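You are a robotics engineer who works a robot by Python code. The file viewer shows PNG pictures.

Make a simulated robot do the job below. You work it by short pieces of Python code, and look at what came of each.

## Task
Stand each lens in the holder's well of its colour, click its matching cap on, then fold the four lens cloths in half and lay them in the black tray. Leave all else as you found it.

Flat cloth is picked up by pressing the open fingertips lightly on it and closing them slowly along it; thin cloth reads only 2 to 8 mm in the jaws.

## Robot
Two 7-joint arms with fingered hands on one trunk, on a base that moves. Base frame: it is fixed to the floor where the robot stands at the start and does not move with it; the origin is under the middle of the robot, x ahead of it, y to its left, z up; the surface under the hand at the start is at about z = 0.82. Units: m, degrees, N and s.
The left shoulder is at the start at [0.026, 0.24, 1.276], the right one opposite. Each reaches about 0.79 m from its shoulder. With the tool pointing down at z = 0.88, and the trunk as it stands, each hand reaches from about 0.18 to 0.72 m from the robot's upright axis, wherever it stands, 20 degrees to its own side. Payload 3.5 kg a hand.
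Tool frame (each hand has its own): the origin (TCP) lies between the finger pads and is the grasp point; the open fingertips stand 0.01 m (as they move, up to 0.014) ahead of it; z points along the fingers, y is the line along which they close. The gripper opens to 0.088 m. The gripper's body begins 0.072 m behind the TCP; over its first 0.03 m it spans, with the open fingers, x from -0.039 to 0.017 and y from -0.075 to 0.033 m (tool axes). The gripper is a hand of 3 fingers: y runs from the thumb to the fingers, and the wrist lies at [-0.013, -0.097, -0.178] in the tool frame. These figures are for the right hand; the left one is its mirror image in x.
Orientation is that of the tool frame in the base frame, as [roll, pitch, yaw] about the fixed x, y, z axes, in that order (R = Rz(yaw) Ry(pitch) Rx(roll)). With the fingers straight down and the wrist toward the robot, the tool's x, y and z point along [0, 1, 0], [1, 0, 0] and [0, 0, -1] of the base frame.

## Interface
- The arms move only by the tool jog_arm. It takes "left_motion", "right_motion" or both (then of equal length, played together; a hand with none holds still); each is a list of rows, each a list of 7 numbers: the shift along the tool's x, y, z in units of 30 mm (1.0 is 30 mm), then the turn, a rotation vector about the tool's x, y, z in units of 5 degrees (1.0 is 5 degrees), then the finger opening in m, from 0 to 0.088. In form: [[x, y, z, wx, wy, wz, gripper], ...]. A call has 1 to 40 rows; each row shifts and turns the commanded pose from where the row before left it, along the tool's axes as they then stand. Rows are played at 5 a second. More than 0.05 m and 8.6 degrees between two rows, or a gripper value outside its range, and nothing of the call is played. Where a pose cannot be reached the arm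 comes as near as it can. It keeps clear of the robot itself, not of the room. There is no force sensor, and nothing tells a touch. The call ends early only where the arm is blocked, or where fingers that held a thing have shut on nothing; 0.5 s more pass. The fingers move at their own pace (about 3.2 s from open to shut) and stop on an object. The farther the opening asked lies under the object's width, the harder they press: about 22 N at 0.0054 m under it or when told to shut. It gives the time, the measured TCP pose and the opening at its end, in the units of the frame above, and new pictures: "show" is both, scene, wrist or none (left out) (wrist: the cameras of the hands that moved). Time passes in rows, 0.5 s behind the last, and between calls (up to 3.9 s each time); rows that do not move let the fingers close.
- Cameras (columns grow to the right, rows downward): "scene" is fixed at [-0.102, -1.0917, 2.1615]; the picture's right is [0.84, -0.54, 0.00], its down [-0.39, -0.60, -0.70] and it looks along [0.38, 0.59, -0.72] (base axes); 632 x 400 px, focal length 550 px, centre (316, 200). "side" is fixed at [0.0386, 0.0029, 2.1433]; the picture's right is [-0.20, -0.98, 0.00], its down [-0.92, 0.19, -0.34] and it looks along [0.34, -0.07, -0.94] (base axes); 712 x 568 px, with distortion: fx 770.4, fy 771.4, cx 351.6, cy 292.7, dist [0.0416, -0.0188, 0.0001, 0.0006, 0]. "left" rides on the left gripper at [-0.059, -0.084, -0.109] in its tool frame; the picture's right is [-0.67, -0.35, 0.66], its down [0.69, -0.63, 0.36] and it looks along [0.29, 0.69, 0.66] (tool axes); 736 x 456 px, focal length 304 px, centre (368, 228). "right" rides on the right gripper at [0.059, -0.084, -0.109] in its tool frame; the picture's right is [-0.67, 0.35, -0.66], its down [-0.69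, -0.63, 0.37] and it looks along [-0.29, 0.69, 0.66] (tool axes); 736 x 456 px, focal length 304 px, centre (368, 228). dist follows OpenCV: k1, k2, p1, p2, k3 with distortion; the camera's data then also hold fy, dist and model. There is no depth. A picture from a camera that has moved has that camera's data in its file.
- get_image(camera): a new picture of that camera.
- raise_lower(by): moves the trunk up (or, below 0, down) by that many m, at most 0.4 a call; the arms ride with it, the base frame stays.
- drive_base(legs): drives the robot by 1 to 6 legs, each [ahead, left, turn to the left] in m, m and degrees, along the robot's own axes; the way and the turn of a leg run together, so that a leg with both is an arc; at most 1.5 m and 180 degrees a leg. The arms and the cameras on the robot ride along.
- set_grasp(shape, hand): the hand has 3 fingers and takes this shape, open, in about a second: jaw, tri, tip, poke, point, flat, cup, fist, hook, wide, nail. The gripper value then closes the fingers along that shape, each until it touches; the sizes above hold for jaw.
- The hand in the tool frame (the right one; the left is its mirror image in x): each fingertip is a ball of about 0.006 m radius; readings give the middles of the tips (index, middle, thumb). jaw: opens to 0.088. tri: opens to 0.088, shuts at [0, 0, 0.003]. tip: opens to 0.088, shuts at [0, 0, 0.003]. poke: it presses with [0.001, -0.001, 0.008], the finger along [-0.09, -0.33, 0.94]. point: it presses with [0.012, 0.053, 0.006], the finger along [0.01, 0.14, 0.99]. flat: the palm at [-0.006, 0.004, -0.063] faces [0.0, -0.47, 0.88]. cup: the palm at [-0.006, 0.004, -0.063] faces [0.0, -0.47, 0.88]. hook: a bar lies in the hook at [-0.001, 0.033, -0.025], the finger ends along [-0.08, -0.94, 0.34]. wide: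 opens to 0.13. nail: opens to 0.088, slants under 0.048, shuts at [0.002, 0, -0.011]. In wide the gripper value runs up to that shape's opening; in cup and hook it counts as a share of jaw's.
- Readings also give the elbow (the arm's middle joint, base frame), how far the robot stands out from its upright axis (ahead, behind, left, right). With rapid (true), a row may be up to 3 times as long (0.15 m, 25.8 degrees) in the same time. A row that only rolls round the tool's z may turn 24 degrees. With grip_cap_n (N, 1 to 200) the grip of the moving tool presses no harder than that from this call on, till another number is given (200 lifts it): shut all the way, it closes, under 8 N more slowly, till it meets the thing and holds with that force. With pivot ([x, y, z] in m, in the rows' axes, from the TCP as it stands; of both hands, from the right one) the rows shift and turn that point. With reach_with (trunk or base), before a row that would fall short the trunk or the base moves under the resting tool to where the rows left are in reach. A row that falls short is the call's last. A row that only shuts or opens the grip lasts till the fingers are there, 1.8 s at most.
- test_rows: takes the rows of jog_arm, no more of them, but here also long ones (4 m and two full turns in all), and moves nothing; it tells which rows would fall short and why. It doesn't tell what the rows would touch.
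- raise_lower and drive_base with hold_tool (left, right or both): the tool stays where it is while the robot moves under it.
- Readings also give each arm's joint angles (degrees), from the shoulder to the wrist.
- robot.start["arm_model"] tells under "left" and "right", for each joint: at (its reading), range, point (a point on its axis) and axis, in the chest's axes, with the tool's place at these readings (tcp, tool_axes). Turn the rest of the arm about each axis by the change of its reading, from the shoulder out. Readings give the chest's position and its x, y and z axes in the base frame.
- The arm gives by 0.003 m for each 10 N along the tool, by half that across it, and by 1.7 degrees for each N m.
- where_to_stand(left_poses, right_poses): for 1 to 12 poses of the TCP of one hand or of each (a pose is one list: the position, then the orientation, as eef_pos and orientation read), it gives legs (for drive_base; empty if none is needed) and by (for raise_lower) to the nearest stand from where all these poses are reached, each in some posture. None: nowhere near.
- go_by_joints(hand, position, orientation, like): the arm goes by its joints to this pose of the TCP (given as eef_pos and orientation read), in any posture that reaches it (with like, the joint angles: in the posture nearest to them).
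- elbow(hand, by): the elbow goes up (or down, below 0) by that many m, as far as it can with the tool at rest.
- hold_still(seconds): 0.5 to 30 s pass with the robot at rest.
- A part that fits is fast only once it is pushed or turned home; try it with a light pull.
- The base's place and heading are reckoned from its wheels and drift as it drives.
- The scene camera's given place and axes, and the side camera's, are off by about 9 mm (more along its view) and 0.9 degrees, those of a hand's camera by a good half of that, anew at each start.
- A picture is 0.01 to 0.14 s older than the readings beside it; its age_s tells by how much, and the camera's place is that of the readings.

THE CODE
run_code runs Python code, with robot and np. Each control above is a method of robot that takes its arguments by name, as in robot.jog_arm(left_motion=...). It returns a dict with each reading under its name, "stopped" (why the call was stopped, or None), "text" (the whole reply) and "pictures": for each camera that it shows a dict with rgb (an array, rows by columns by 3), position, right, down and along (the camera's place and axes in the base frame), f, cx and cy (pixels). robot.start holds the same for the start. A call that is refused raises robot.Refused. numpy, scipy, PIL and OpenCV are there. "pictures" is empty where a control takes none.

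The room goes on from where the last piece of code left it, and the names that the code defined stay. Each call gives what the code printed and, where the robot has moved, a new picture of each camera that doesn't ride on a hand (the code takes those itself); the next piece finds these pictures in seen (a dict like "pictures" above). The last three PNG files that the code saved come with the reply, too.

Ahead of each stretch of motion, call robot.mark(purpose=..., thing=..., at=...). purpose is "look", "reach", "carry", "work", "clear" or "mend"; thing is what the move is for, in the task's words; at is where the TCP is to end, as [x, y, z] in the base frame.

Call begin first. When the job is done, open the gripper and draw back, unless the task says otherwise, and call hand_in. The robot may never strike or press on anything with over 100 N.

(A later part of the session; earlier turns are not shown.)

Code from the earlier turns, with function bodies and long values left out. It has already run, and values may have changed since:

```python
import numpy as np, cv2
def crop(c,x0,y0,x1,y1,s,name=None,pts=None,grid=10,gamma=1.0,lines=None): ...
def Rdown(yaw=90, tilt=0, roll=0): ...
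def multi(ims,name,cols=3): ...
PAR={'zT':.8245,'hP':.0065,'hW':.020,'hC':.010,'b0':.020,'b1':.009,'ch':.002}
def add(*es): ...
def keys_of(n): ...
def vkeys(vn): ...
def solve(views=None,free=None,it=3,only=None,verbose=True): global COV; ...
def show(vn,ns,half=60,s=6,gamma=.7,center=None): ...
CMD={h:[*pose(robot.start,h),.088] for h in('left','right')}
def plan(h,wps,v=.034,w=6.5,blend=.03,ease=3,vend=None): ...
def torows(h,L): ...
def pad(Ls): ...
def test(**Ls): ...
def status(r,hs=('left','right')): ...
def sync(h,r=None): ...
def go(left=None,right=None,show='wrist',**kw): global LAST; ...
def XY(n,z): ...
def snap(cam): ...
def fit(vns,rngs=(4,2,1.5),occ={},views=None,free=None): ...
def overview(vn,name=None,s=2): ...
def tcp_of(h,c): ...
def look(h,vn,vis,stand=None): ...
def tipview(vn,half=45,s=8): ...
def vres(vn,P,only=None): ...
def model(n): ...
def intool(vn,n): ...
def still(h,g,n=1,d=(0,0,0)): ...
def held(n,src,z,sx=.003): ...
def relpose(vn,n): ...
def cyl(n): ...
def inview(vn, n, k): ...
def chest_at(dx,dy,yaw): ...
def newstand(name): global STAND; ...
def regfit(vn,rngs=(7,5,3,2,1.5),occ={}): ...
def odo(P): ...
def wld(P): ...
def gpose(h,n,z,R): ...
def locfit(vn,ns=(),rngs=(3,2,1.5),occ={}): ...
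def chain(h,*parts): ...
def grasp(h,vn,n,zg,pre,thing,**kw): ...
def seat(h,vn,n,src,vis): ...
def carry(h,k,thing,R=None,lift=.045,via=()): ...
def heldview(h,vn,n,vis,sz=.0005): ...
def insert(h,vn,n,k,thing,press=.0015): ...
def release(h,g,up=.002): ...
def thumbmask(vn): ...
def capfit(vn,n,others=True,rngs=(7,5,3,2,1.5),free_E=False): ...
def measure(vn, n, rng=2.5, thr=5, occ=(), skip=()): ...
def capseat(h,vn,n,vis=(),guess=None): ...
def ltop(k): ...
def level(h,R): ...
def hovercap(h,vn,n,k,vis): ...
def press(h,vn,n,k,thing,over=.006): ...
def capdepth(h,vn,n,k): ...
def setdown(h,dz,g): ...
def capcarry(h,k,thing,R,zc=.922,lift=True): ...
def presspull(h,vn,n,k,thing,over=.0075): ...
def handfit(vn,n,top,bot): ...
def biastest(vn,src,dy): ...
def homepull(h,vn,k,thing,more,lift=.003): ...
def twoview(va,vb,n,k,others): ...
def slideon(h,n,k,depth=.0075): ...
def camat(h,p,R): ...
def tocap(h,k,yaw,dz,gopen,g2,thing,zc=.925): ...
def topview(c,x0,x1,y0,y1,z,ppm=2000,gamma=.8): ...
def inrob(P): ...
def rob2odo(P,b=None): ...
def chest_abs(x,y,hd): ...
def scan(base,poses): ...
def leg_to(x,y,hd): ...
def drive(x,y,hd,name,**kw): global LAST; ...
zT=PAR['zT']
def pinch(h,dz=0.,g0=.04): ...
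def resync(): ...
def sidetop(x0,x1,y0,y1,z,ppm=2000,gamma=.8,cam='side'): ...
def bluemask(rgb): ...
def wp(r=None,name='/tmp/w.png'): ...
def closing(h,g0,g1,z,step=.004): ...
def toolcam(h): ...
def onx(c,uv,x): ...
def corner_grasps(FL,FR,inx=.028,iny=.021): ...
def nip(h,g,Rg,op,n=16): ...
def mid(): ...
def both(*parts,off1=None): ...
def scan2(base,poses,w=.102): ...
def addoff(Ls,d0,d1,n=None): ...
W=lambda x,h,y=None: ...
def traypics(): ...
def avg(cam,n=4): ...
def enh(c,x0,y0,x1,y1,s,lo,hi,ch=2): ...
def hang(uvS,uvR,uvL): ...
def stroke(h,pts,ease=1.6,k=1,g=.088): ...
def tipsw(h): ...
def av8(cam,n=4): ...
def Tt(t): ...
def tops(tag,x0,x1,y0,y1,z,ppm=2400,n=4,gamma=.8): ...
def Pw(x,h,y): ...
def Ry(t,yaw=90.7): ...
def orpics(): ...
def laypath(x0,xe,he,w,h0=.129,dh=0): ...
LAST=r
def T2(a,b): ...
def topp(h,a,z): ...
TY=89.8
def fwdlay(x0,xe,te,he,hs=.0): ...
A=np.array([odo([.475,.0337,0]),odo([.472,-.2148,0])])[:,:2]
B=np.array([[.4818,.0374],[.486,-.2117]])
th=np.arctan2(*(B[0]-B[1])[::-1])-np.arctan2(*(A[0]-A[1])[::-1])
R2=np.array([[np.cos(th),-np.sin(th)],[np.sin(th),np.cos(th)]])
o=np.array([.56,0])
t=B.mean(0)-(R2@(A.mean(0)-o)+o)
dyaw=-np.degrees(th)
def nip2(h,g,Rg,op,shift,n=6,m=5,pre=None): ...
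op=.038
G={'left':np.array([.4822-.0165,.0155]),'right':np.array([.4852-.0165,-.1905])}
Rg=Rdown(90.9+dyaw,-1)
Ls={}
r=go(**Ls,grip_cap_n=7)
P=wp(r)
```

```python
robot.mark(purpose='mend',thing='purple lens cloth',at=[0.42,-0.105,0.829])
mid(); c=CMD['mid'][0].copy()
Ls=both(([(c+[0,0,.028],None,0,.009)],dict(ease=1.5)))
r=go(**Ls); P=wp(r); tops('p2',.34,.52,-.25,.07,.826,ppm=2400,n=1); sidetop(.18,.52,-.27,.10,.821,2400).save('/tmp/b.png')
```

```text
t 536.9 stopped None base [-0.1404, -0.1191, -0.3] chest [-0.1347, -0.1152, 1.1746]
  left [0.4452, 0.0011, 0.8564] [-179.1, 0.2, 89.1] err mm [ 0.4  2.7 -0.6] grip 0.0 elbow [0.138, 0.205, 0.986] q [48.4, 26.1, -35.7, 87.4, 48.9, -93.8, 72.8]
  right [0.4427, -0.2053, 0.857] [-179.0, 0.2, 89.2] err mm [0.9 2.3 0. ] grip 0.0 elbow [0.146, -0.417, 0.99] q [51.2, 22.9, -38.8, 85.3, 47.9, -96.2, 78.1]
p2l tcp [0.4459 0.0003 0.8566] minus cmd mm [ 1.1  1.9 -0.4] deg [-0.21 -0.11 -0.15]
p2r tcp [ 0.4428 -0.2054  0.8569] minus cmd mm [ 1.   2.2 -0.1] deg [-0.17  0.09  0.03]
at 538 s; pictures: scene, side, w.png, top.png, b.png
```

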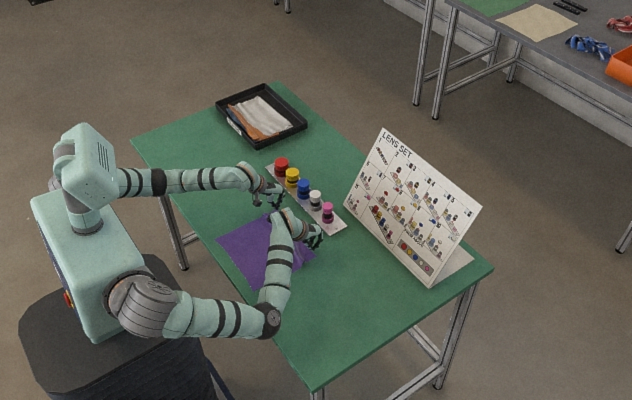

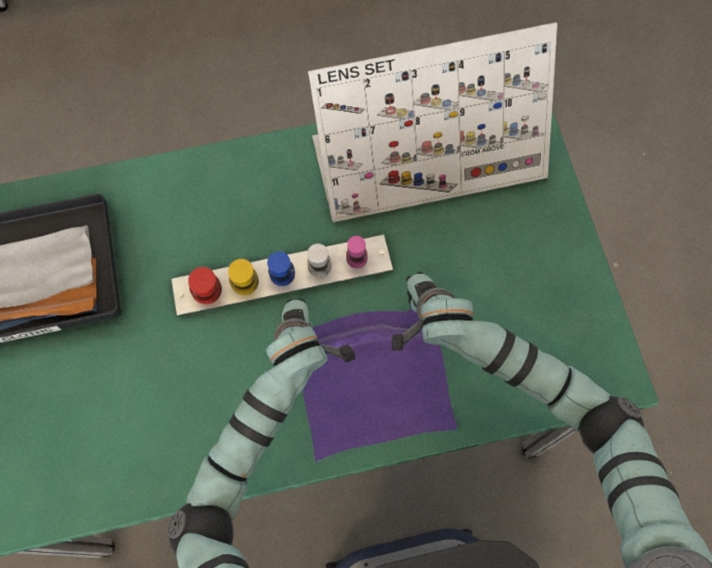

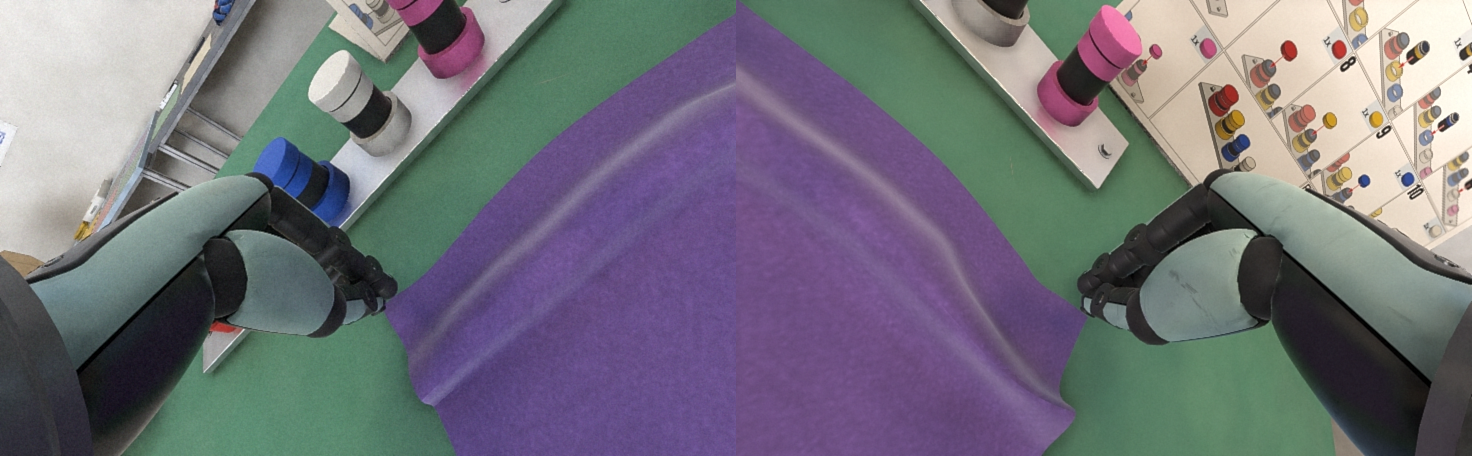

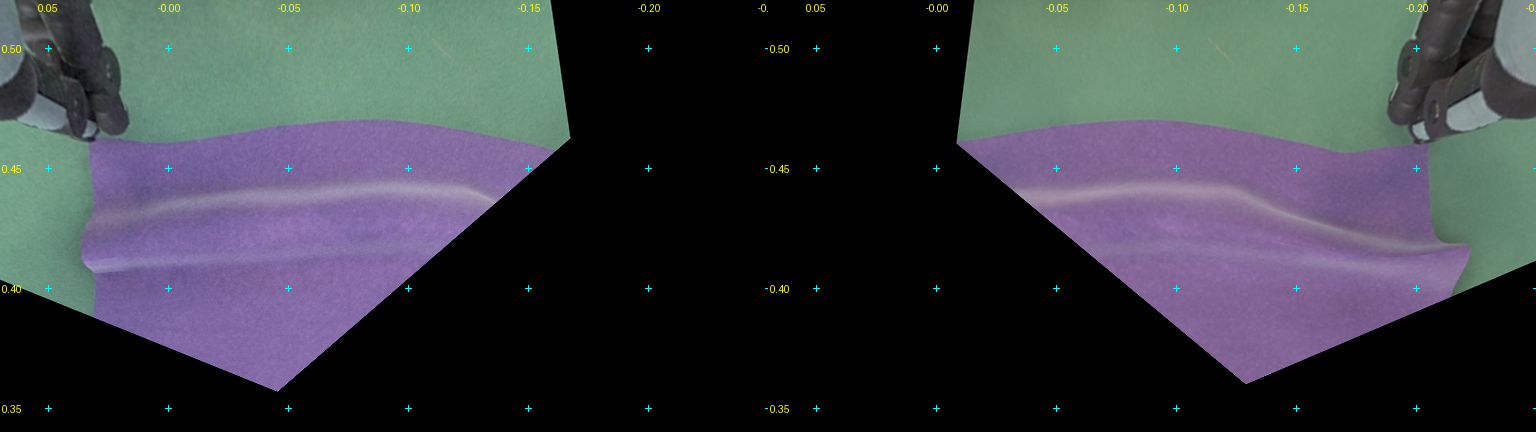

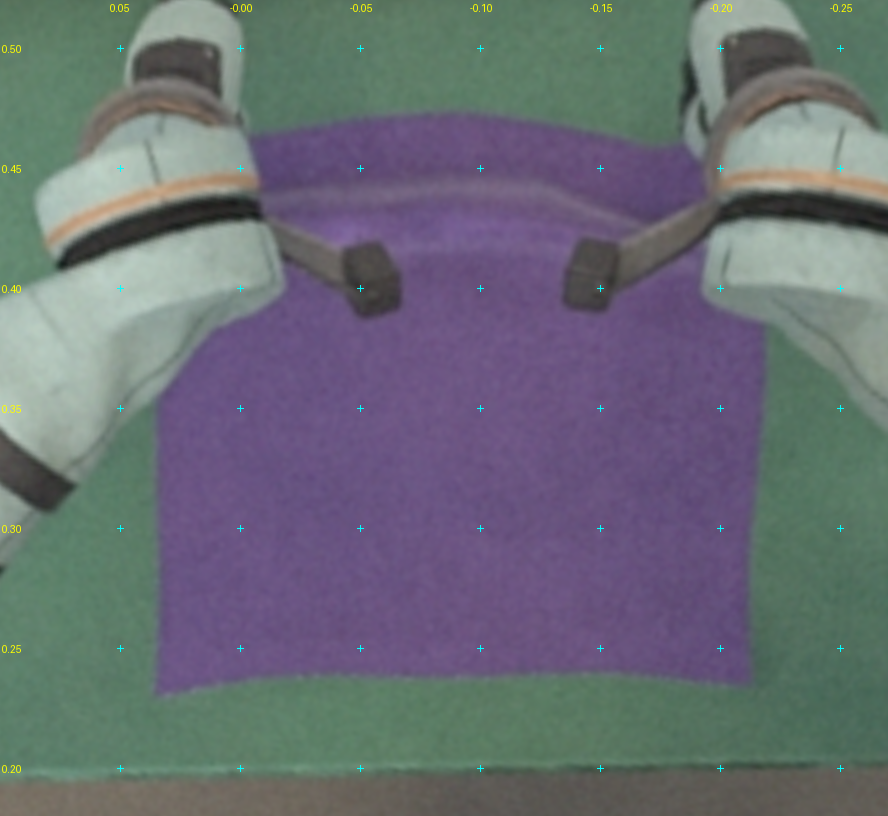

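```python
resync(); op=.065
G={'left':np.array([.432,.0125]),'right':np.array([.429,-.1875])}; Rg=Rdown(89.8+dyaw,.5); Ls={}
for h in G:
    g=odo([*G[h],.8288]); p=CMD[h][0]; CMD[h][2]=0
    Ls[h]=chain(h,([(g+[0,0,.034],Rg,op,.01)],dict(ease=1)),[(g+[0,0,.034],Rg,op)]*2,([(g+[0,0,.01],Rg,op,.013),(g,None,None,.005)],dict(ease=1.5)),[(g,Rg,op)]+[(g,Rg,0)]*14)
print(test(**Ls))
r=go(**Ls,grip_cap_n=7); P=wp(r); sidetop(.18,.52,-.27,.10,.821,2400).save('/tmp/b.png')
multi([crop(P['left'],330,210,470,350,6),crop(P['right'],270,210,410,350,6)],'/tmp/a.png',2); print(LAST['left_fingertips'],LAST['right_fingertips'])
```

```text
([35, 35], ['every row is in reach'])
t 548.6 stopped None base [-0.1404, -0.1191, -0.3] chest [-0.1373, -0.115, 1.1747]
  left [0.4244, -0.0034, 0.8308] [179.8, 0.0, 88.1] err mm [-0.6  0.2  2. ] grip 0.0 elbow [0.123, 0.212, 0.973] q [44.8, 26.8, -38.8, 90.2, 44.7, -90.3, 74.0]
  right [0.4149, -0.2019, 0.8305] [179.8, -0.2, 88.4] err mm [-1.3  1.6  1.7] grip 0.0004 elbow [0.124, -0.423, 0.968] q [45.7, 22.8, -40.8, 89.9, 42.5, -95.1, 81.4]
[[-0.0043, -0.0018, 0.0021], [0.0092, -0.0013, 0.0025], [-0.0002, -0.013, 0.0023]] [[0.0048, -0.0021, 0.0019], [-0.0102, -0.0012, 0.0023], [-0.0002, -0.0171, 0.003]]
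at 549 s; pictures: scene, side, w.png, b.png, a.png
```

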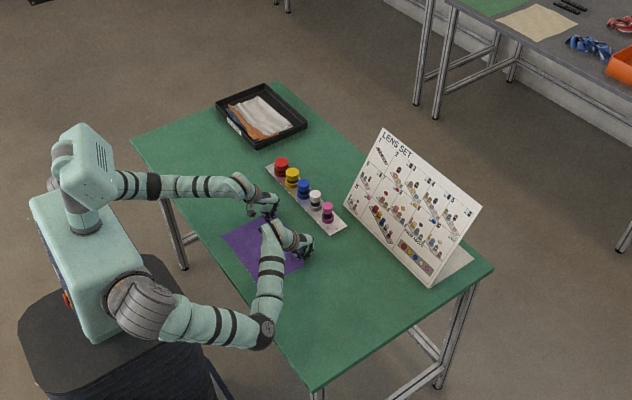

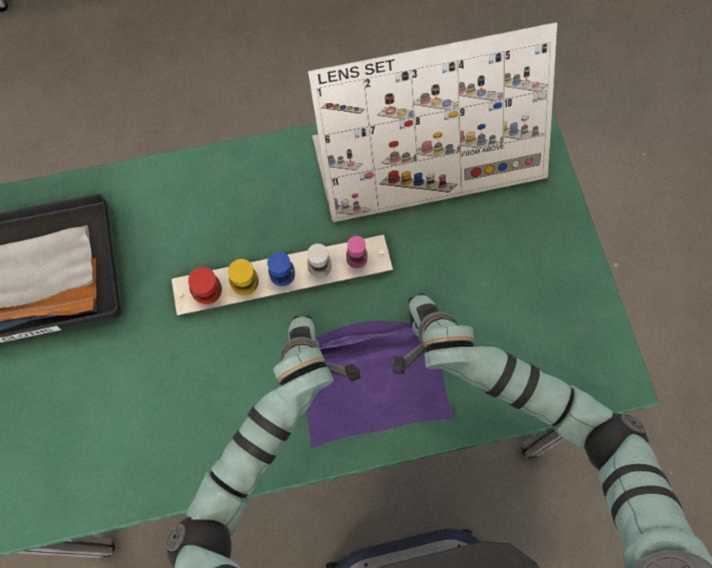

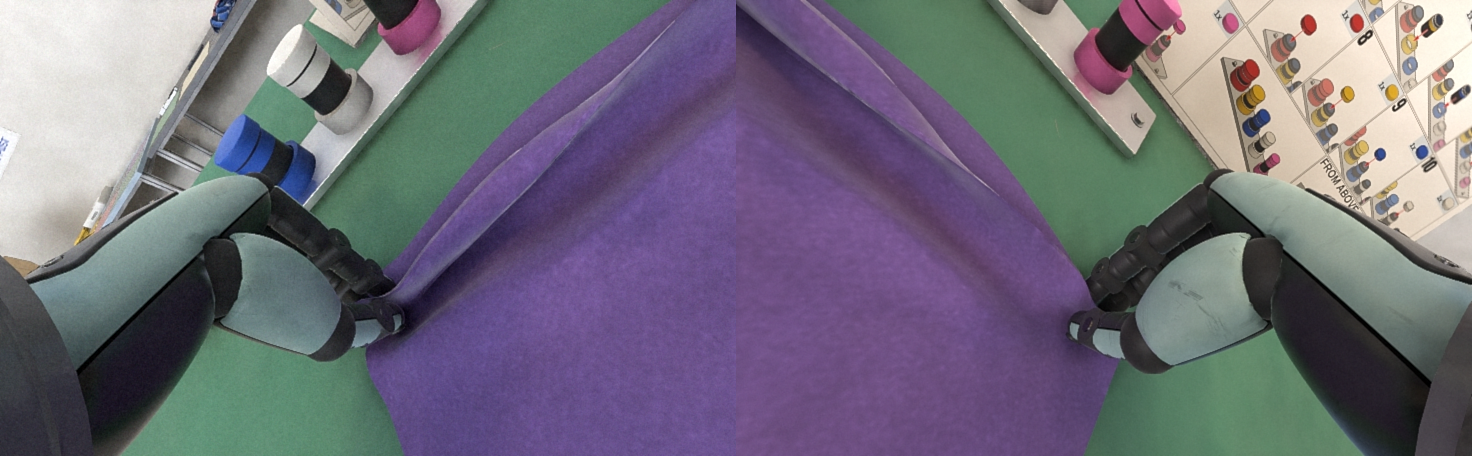

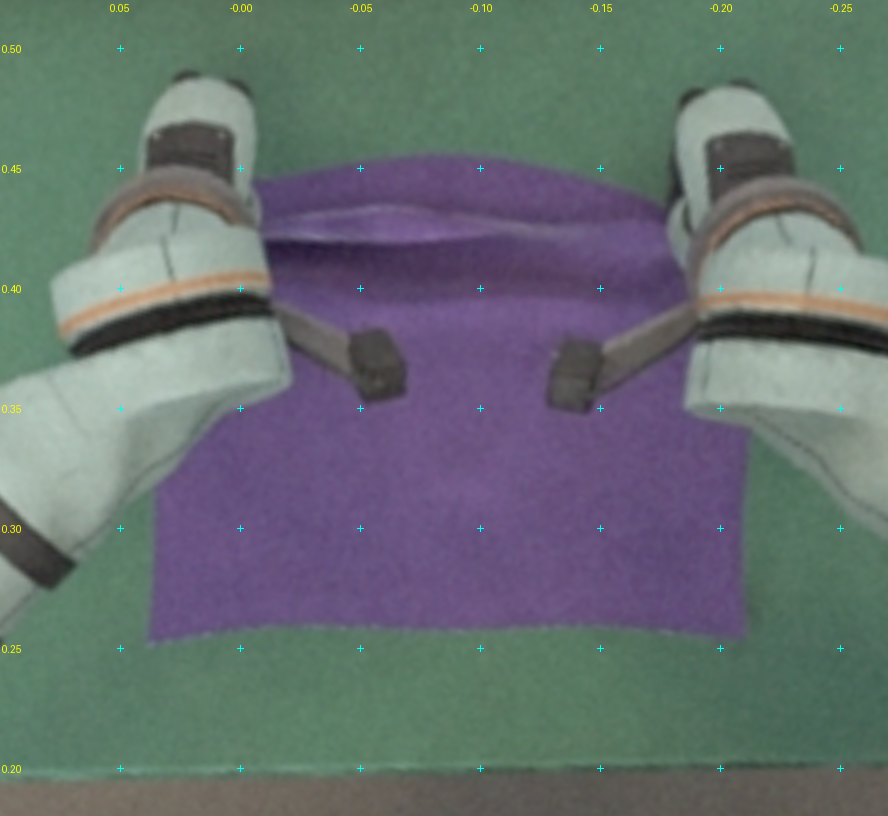

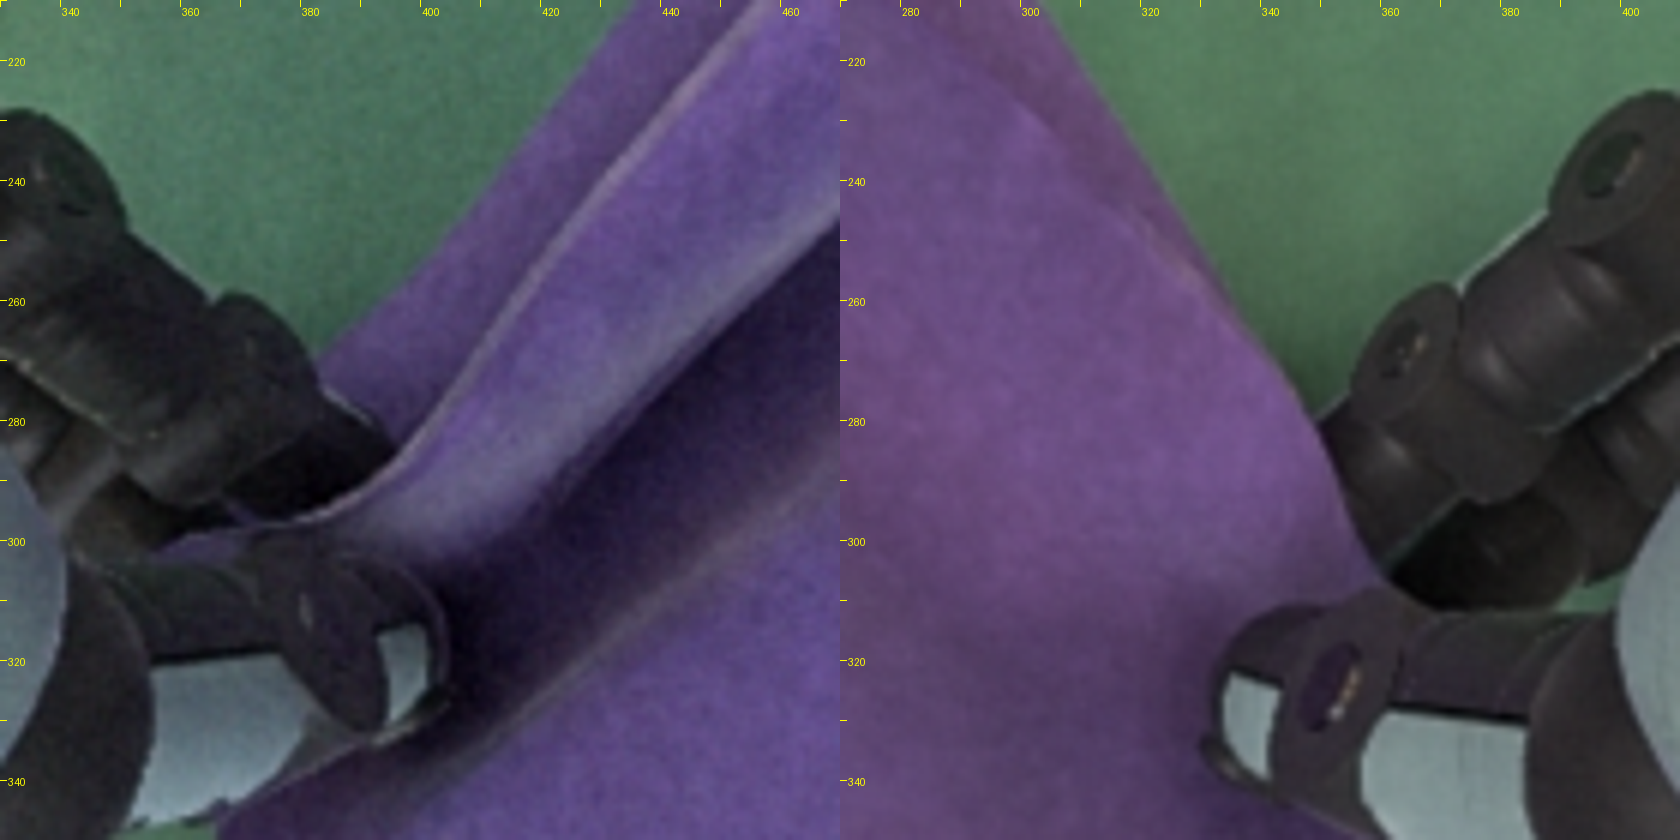

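```python
robot.mark(purpose='work',thing='purple lens cloth',at=[0.325,-0.10,0.843])
off=mid(); c=CMD['mid'][0].copy(); print(wld(CMD['left'][0]),wld(CMD['right'][0]),off['left'][0]); w=np.linalg.norm(off['left'][0])
def Pg(x,h,y=-.086): return odo([x,y,zT+h])
def Rw(t,yaw): return Rdown(yaw+dyaw,t)
Ls=both(([(Pg(.426,.026,-.087),Rw(3,89.8),0,.008),(Pg(.402,.056),Rw(12,90.5),0,.012),(Pg(.372,.064),Rw(21,91.5),0,.011),(Pg(.348,.046),Rw(28,92.4),0,.01),(Pg(.333,.025),Rw(32,92.8),0,.008)],dict(ease=2,w=4)),off1={'left':[w,0,0],'right':[-w,0,0]})
print(test(**Ls))
r=go(**Ls); wp(r); sidetop(.20,.46,-.27,.10,.826,2400).save('/tmp/b.png'); cc=snap('scene'); crop(cc,205,195,320,300,8,name='/tmp/c.png',gamma=.8)
```

```text
[0.432  0.0125 0.8288] [ 0.429  -0.1875  0.8288] [0.1    0.0012 0.    ]
([17, 17], ['every row is in reach'])
t 552.5 stopped None base [-0.1404, -0.1191, -0.3] chest [-0.1364, -0.1153, 1.1746]
  left [0.3213, 0.0004, 0.8446] [148.2, -0.3, 91.3] err mm [ 0.1 -0.4  0.6] grip 0.0 elbow [0.01, 0.262, 0.922] q [21.9, 33.3, -51.6, 119.8, -6.4, -86.1, 96.5]
  right [0.3253, -0.199, 0.8431] [148.3, -0.1, 91.0] err mm [ 0.1  0.2 -0.9] grip 0.0 elbow [0.038, -0.48, 0.929] q [28.4, 31.6, -57.7, 116.6, -4.2, -88.6, 100.9]
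at 553 s; pictures: scene, side, w.png, b.png, c.png
```

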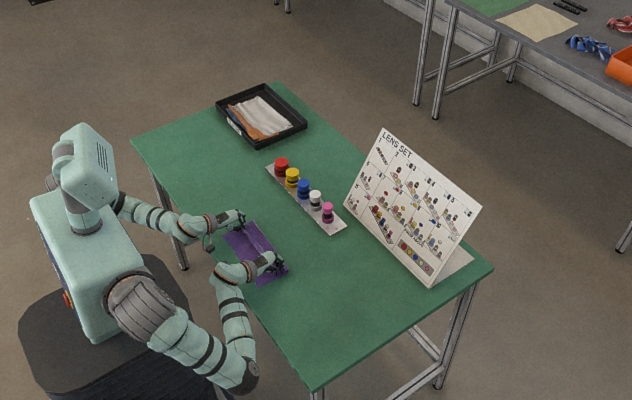

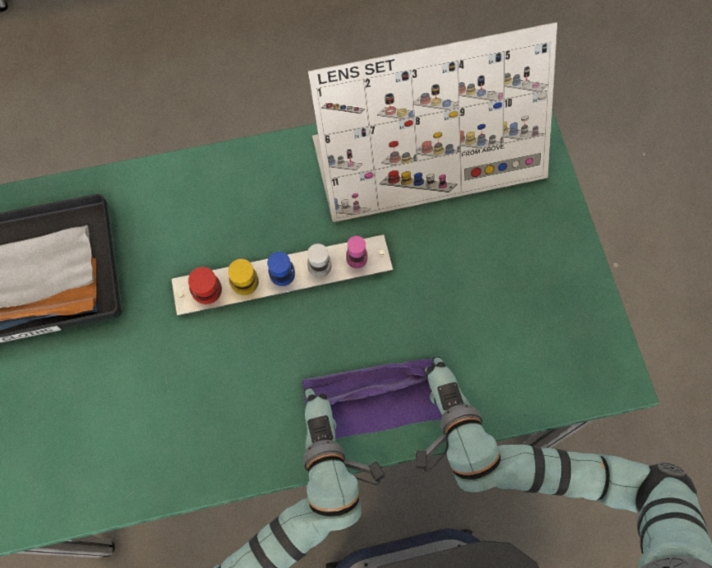

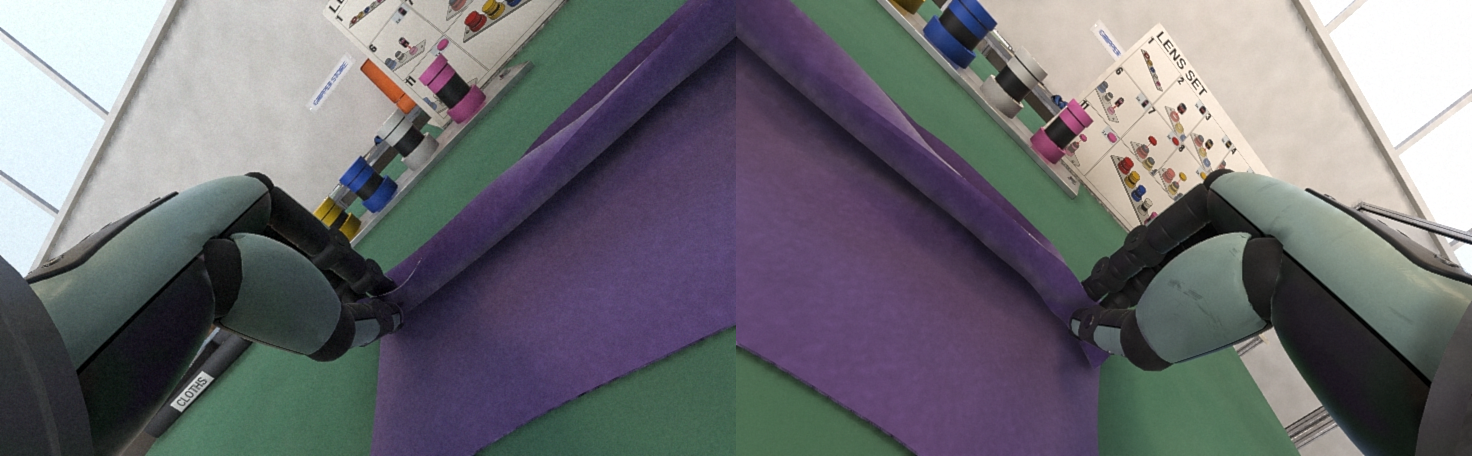

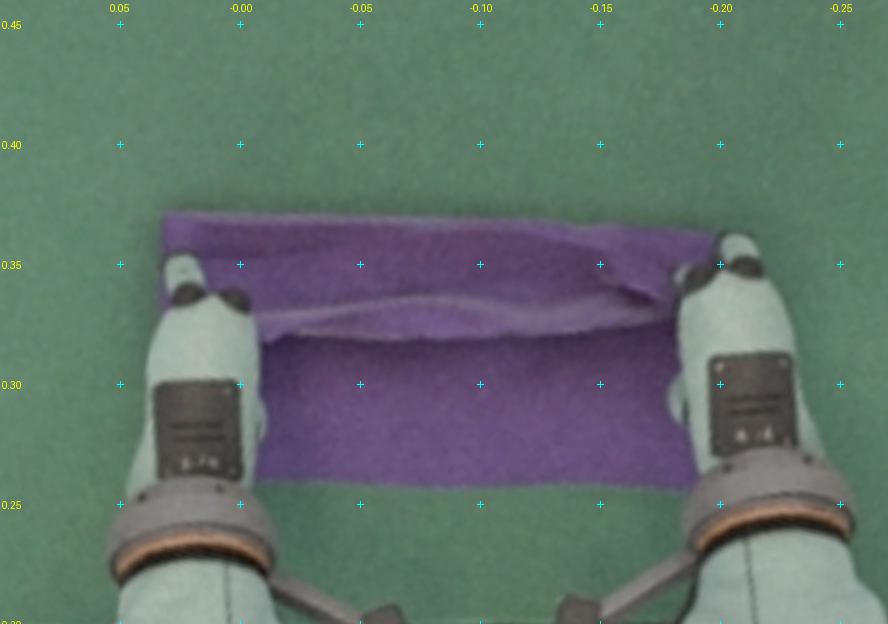

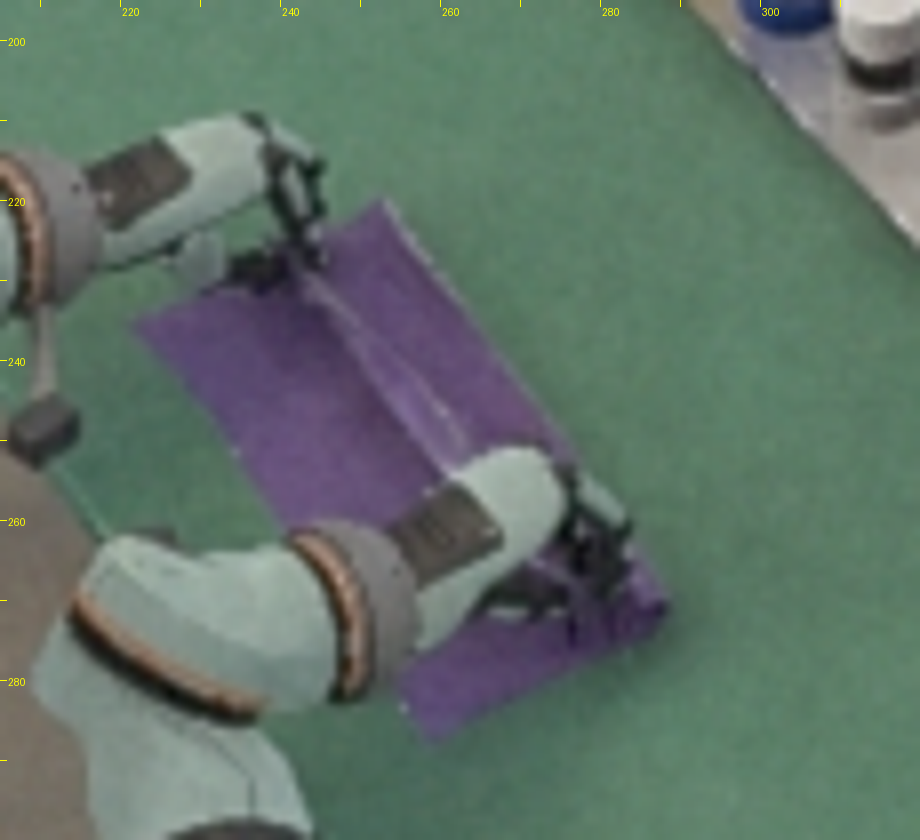

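```python
robot.mark(purpose='reach',thing='purple lens cloth',at=[0.36,-0.10,0.83])
G={'left':np.array([.36,.0125]),'right':np.array([.356,-.187])}; Rg=Rw(0,88.8); Ls={}
for h,dx in(('left',-.005),('right',.002)):
    p,R,_=CMD[h]; g=odo([*G[h],.8295]); p1=p+[dx,0,0]
    Ls[h]=chain(h,[(p+(p1-p)*.6,R,0),(p1,R,.008),(p1+[0,0,.001],R,.016),(p1+[0,0,.003],R,.024),(p1+[0,0,.005],R,.030),(p1+[0,0,.007],R,.034)],([(p1+[0,0,.03],Rw(24,91.5),.034,.007),(np.r_[p1[0]+.012,p1[1],.888],Rw(12,90),.034,.014),(g+[0,0,.05],Rg,.03,.014)],dict(ease=2)))
print(test(**Ls))
r=go(**Ls); wp(r); tops('p4',.22,.42,-.25,.07,.828,ppm=2400,n=1); sidetop(.20,.46,-.27,.10,.826,2400).save('/tmp/b.png')
```

```text
([15, 15], ['every row is in reach'])
t 556.4 stopped None base [-0.1404, -0.1191, -0.3] chest [-0.1356, -0.1153, 1.1747]
  left [0.3534, -0.0017, 0.8801] [-179.9, -0.2, 87.4] err mm [ 0.4 -0.1  0.6] grip 0.0314 elbow [0.087, 0.217, 0.944] q [36.2, 25.4, -31.2, 112.3, 51.4, -113.8, 81.5]
  right [0.3427, -0.2003, 0.8787] [180.0, -0.2, 87.3] err mm [-0.6  0.6 -0.8] grip 0.0311 elbow [0.082, -0.409, 0.929] q [35.8, 17.4, -32.4, 111.3, 46.6, -121.2, 88.5]
p4l tcp [ 0.3534 -0.0016  0.88  ] minus cmd mm [ 0.4 -0.   0.5] deg [0.13 0.05 0.28]
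p4r tcp [ 0.3428 -0.2004  0.8787] minus cmd mm [-0.5  0.5 -0.8] deg [0.28 0.06 0.24]
at 556 s; pictures: scene, side, w.png, top.png, b.png
```

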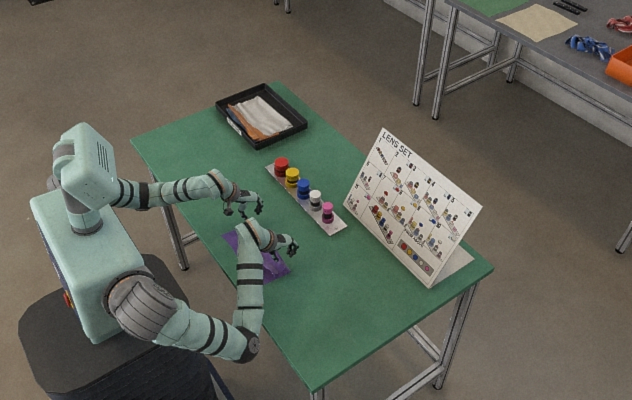

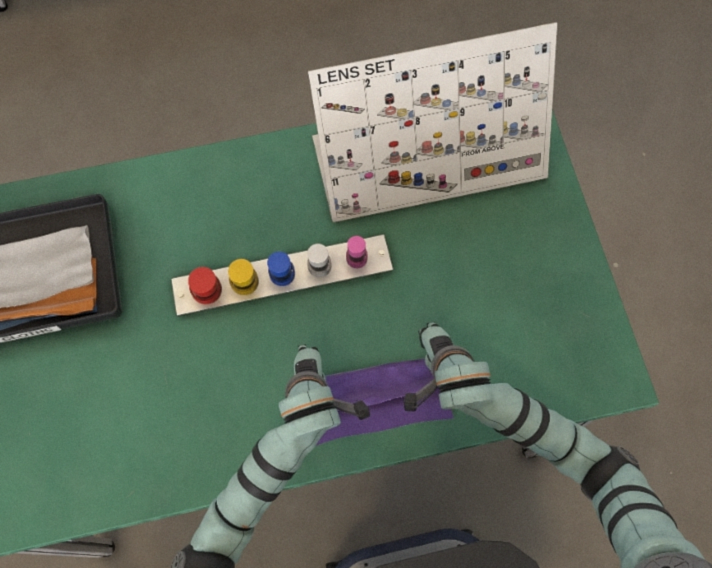

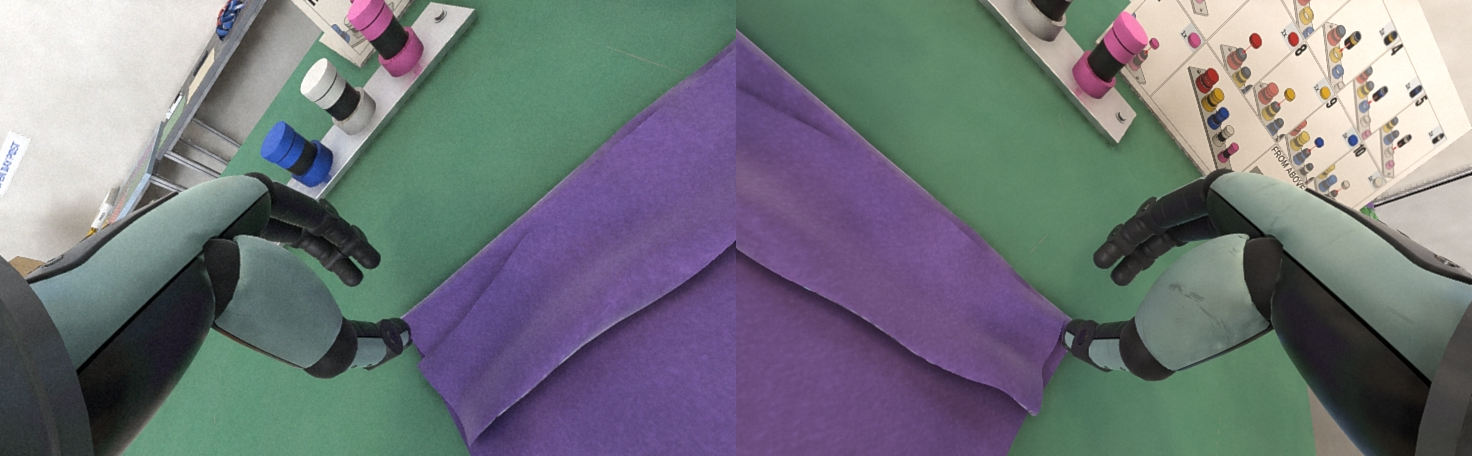

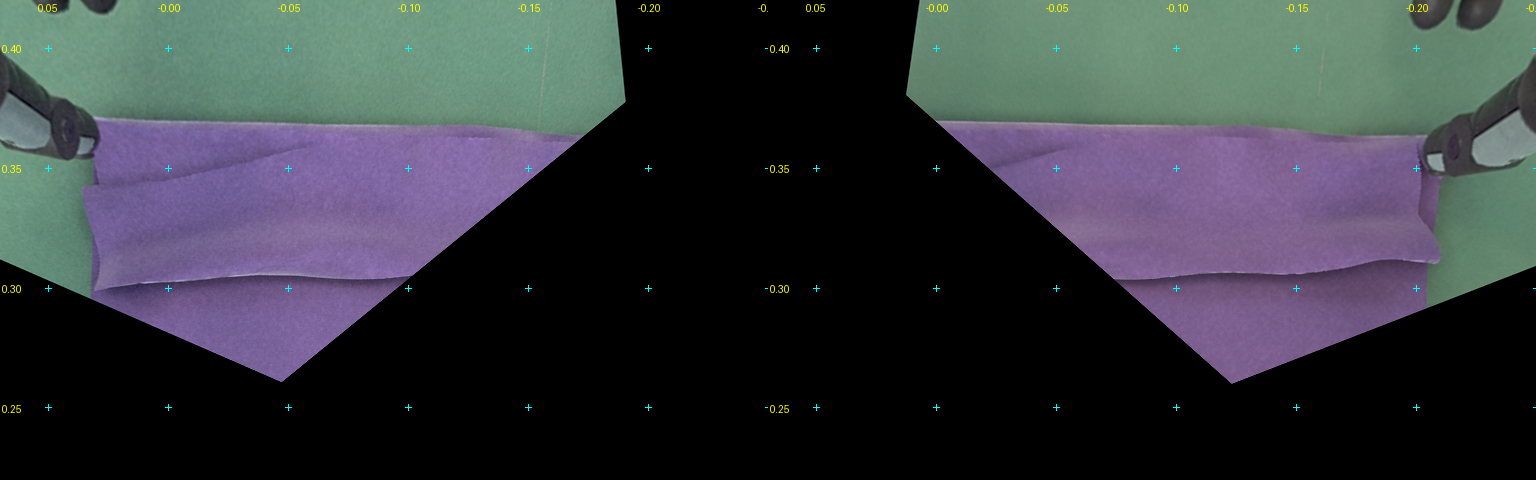

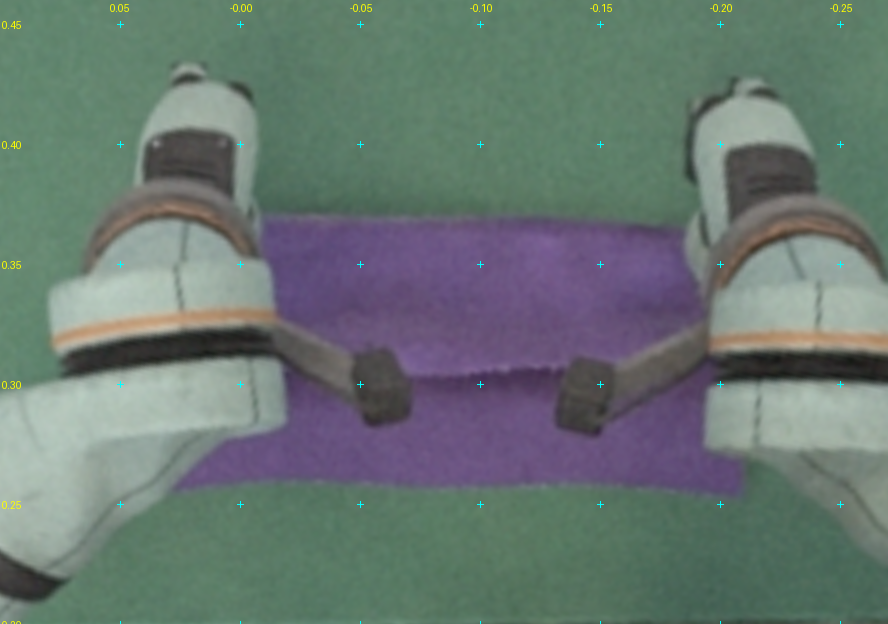

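```python
robot.mark(purpose='work',thing='purple lens cloth',at=[0.32,-0.10,0.835])
TYk=TY; TY=88.8+dyaw; Ls={}
SS={'left':(.333,.008,.300,.007),'right':(.350,-.181,.300,-.182)}
for h,(x0,y0,x1,y1) in SS.items():
    tip=np.array(LAST[h+'_fingertips'][2]); R=Rdown(TY,13); P0=odo([x0,y0,.8265])-R@tip; P1=odo([x1,y1,.8265])-R@tip
    A_=plan(h,[(P0+[0,0,.015],R,.031,.012),(P0,None,None,.005)],ease=1.5)
    Ls[h]=(A_,[(P0+(P1-P0)*s,R,.031) for s in (1-np.cos(np.linspace(0,np.pi,12)[1:]))/2])
A_=pad({h:Ls[h][0] for h in Ls}); Ls={h:A_[h]+Ls[h][1] for h in Ls}
print(test(**Ls))
r=go(**Ls); wp(r); tops('p5',.22,.42,-.25,.07,.828,ppm=2400,n=1); sidetop(.20,.46,-.27,.10,.826,2400).save('/tmp/b.png')
```

```text
([19, 19], ['every row is in reach'])
t 560.6 stopped None base [-0.1405, -0.1191, -0.3] chest [-0.1376, -0.1153, 1.1751]
  left [0.3139, -0.0061, 0.8362] [167.3, -0.1, 87.5] err mm [0.4 0.2 3.1] grip 0.0311 elbow [0.024, 0.243, 0.919] q [24.0, 29.0, -41.4, 119.8, 23.2, -95.2, 82.4]
  right [0.3078, -0.194, 0.8352] [167.4, -0.2, 87.0] err mm [-0.8  1.   2. ] grip 0.0292 elbow [0.038, -0.442, 0.913] q [27.5, 23.2, -46.8, 116.8, 21.5, -104.9, 93.2]
p5l tcp [ 0.3144 -0.0062  0.8362] minus cmd mm [0.8 0.2 3. ] deg [0.07 0.3  0.36]
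p5r tcp [ 0.3084 -0.1943  0.8334] minus cmd mm [-0.1  0.7  0.1] deg [ 0.2   0.38 -0.11]
at 561 s; pictures: scene, side, w.png, top.png, b.png
```

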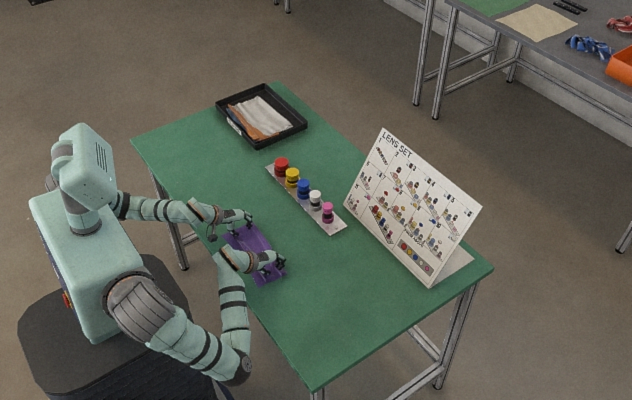

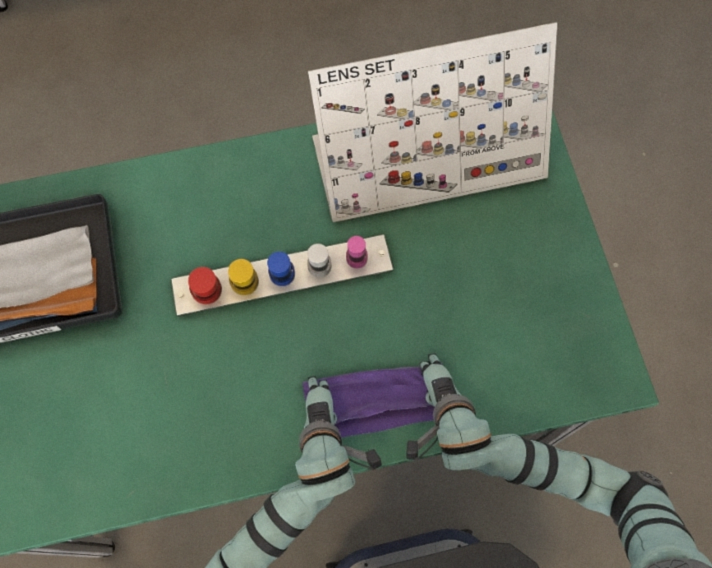

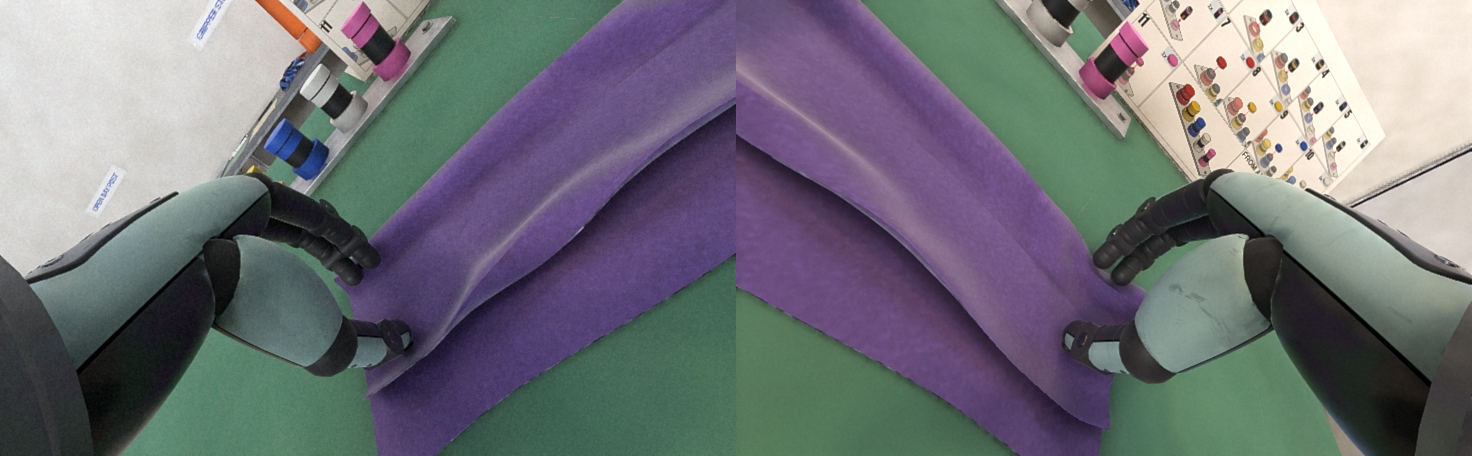

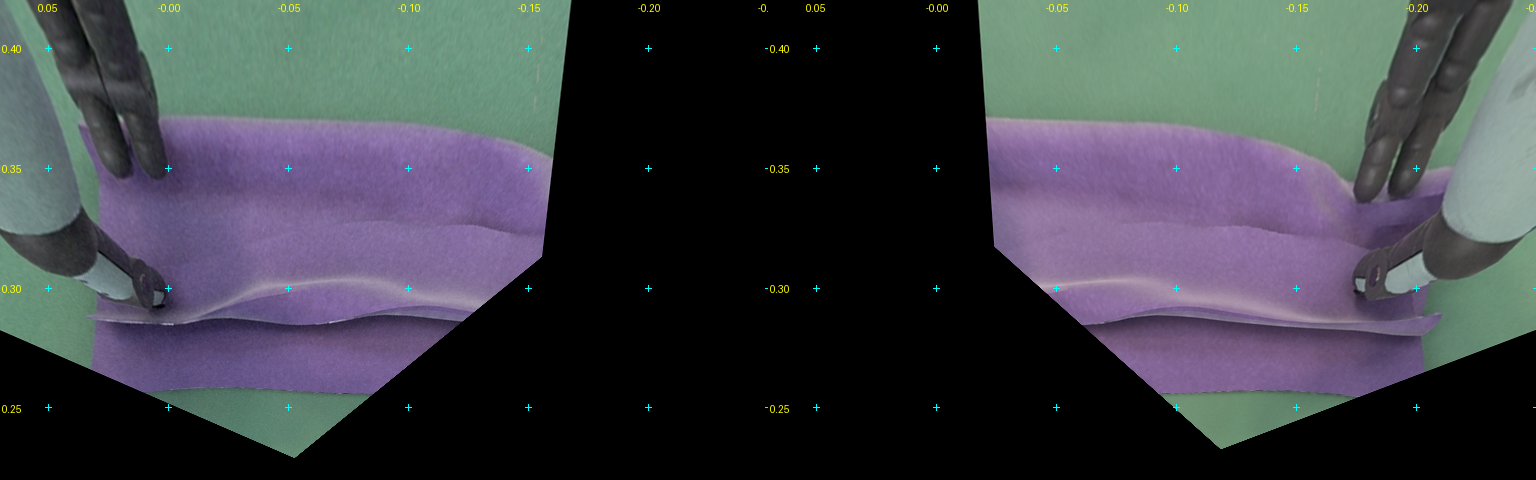

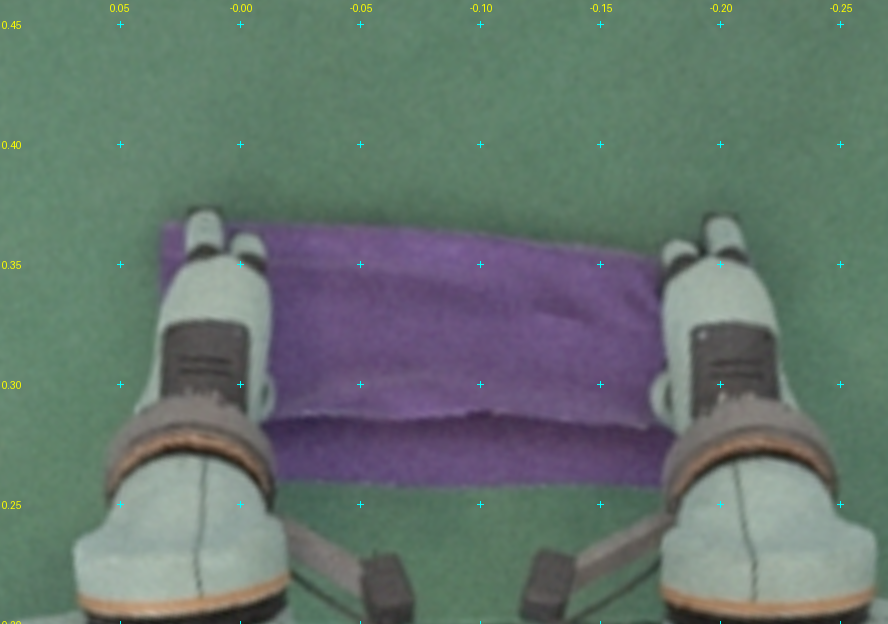

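```python
robot.mark(purpose='reach',thing='purple lens cloth',at=[0.35,-0.10,0.83])
G={'left':np.array([.357,.0115]),'right':np.array([.346,-.187])}; Rg=Rw(1,87); Ls={}
for h in G:
    p,R,_=CMD[h]; g=odo([*G[h],.8295])
    Ls[h]=plan(h,[(p+[.003,0,.026],None,.03,.009),(g+[0,0,.04],Rg,.028,.014)],ease=2)
print(test(**Ls))
r=go(**Ls); P=wp(r); tops('p6',.24,.42,-.25,.07,.83,ppm=2400,n=2,gamma=.6); cc=av8('scene',2); crop(cc,245,240,310,295,14,name='/tmp/c.png',gamma=.7)
```

```text
([8, 8], ['every row is in reach'])
t 563.0 stopped None base [-0.1404, -0.1191, -0.3] chest [-0.1358, -0.1152, 1.1746]
  left [0.3505, -0.0021, 0.8708] [179.4, 0.0, 85.3] err mm [0.5 0.4 1.3] grip 0.0278 elbow [0.079, 0.221, 0.94] q [34.4, 25.8, -31.6, 112.6, 49.1, -109.5, 77.7]
  right [0.3335, -0.1998, 0.8687] [179.1, 0.0, 85.5] err mm [ 0.2  0.8 -0.8] grip 0.03 elbow [0.066, -0.402, 0.918] q [32.7, 15.3, -32.6, 112.4, 41.5, -121.0, 88.4]
p6l tcp [ 0.3505 -0.0021  0.8708] minus cmd mm [0.5 0.4 1.3] deg [-0.05  0.36 -0.07]
p6r tcp [ 0.3335 -0.2001  0.8687] minus cmd mm [ 0.2  0.5 -0.8] deg [0.09 0.14 0.22]
at 563 s; pictures: scene, side, w.png, top.png, c.png
```

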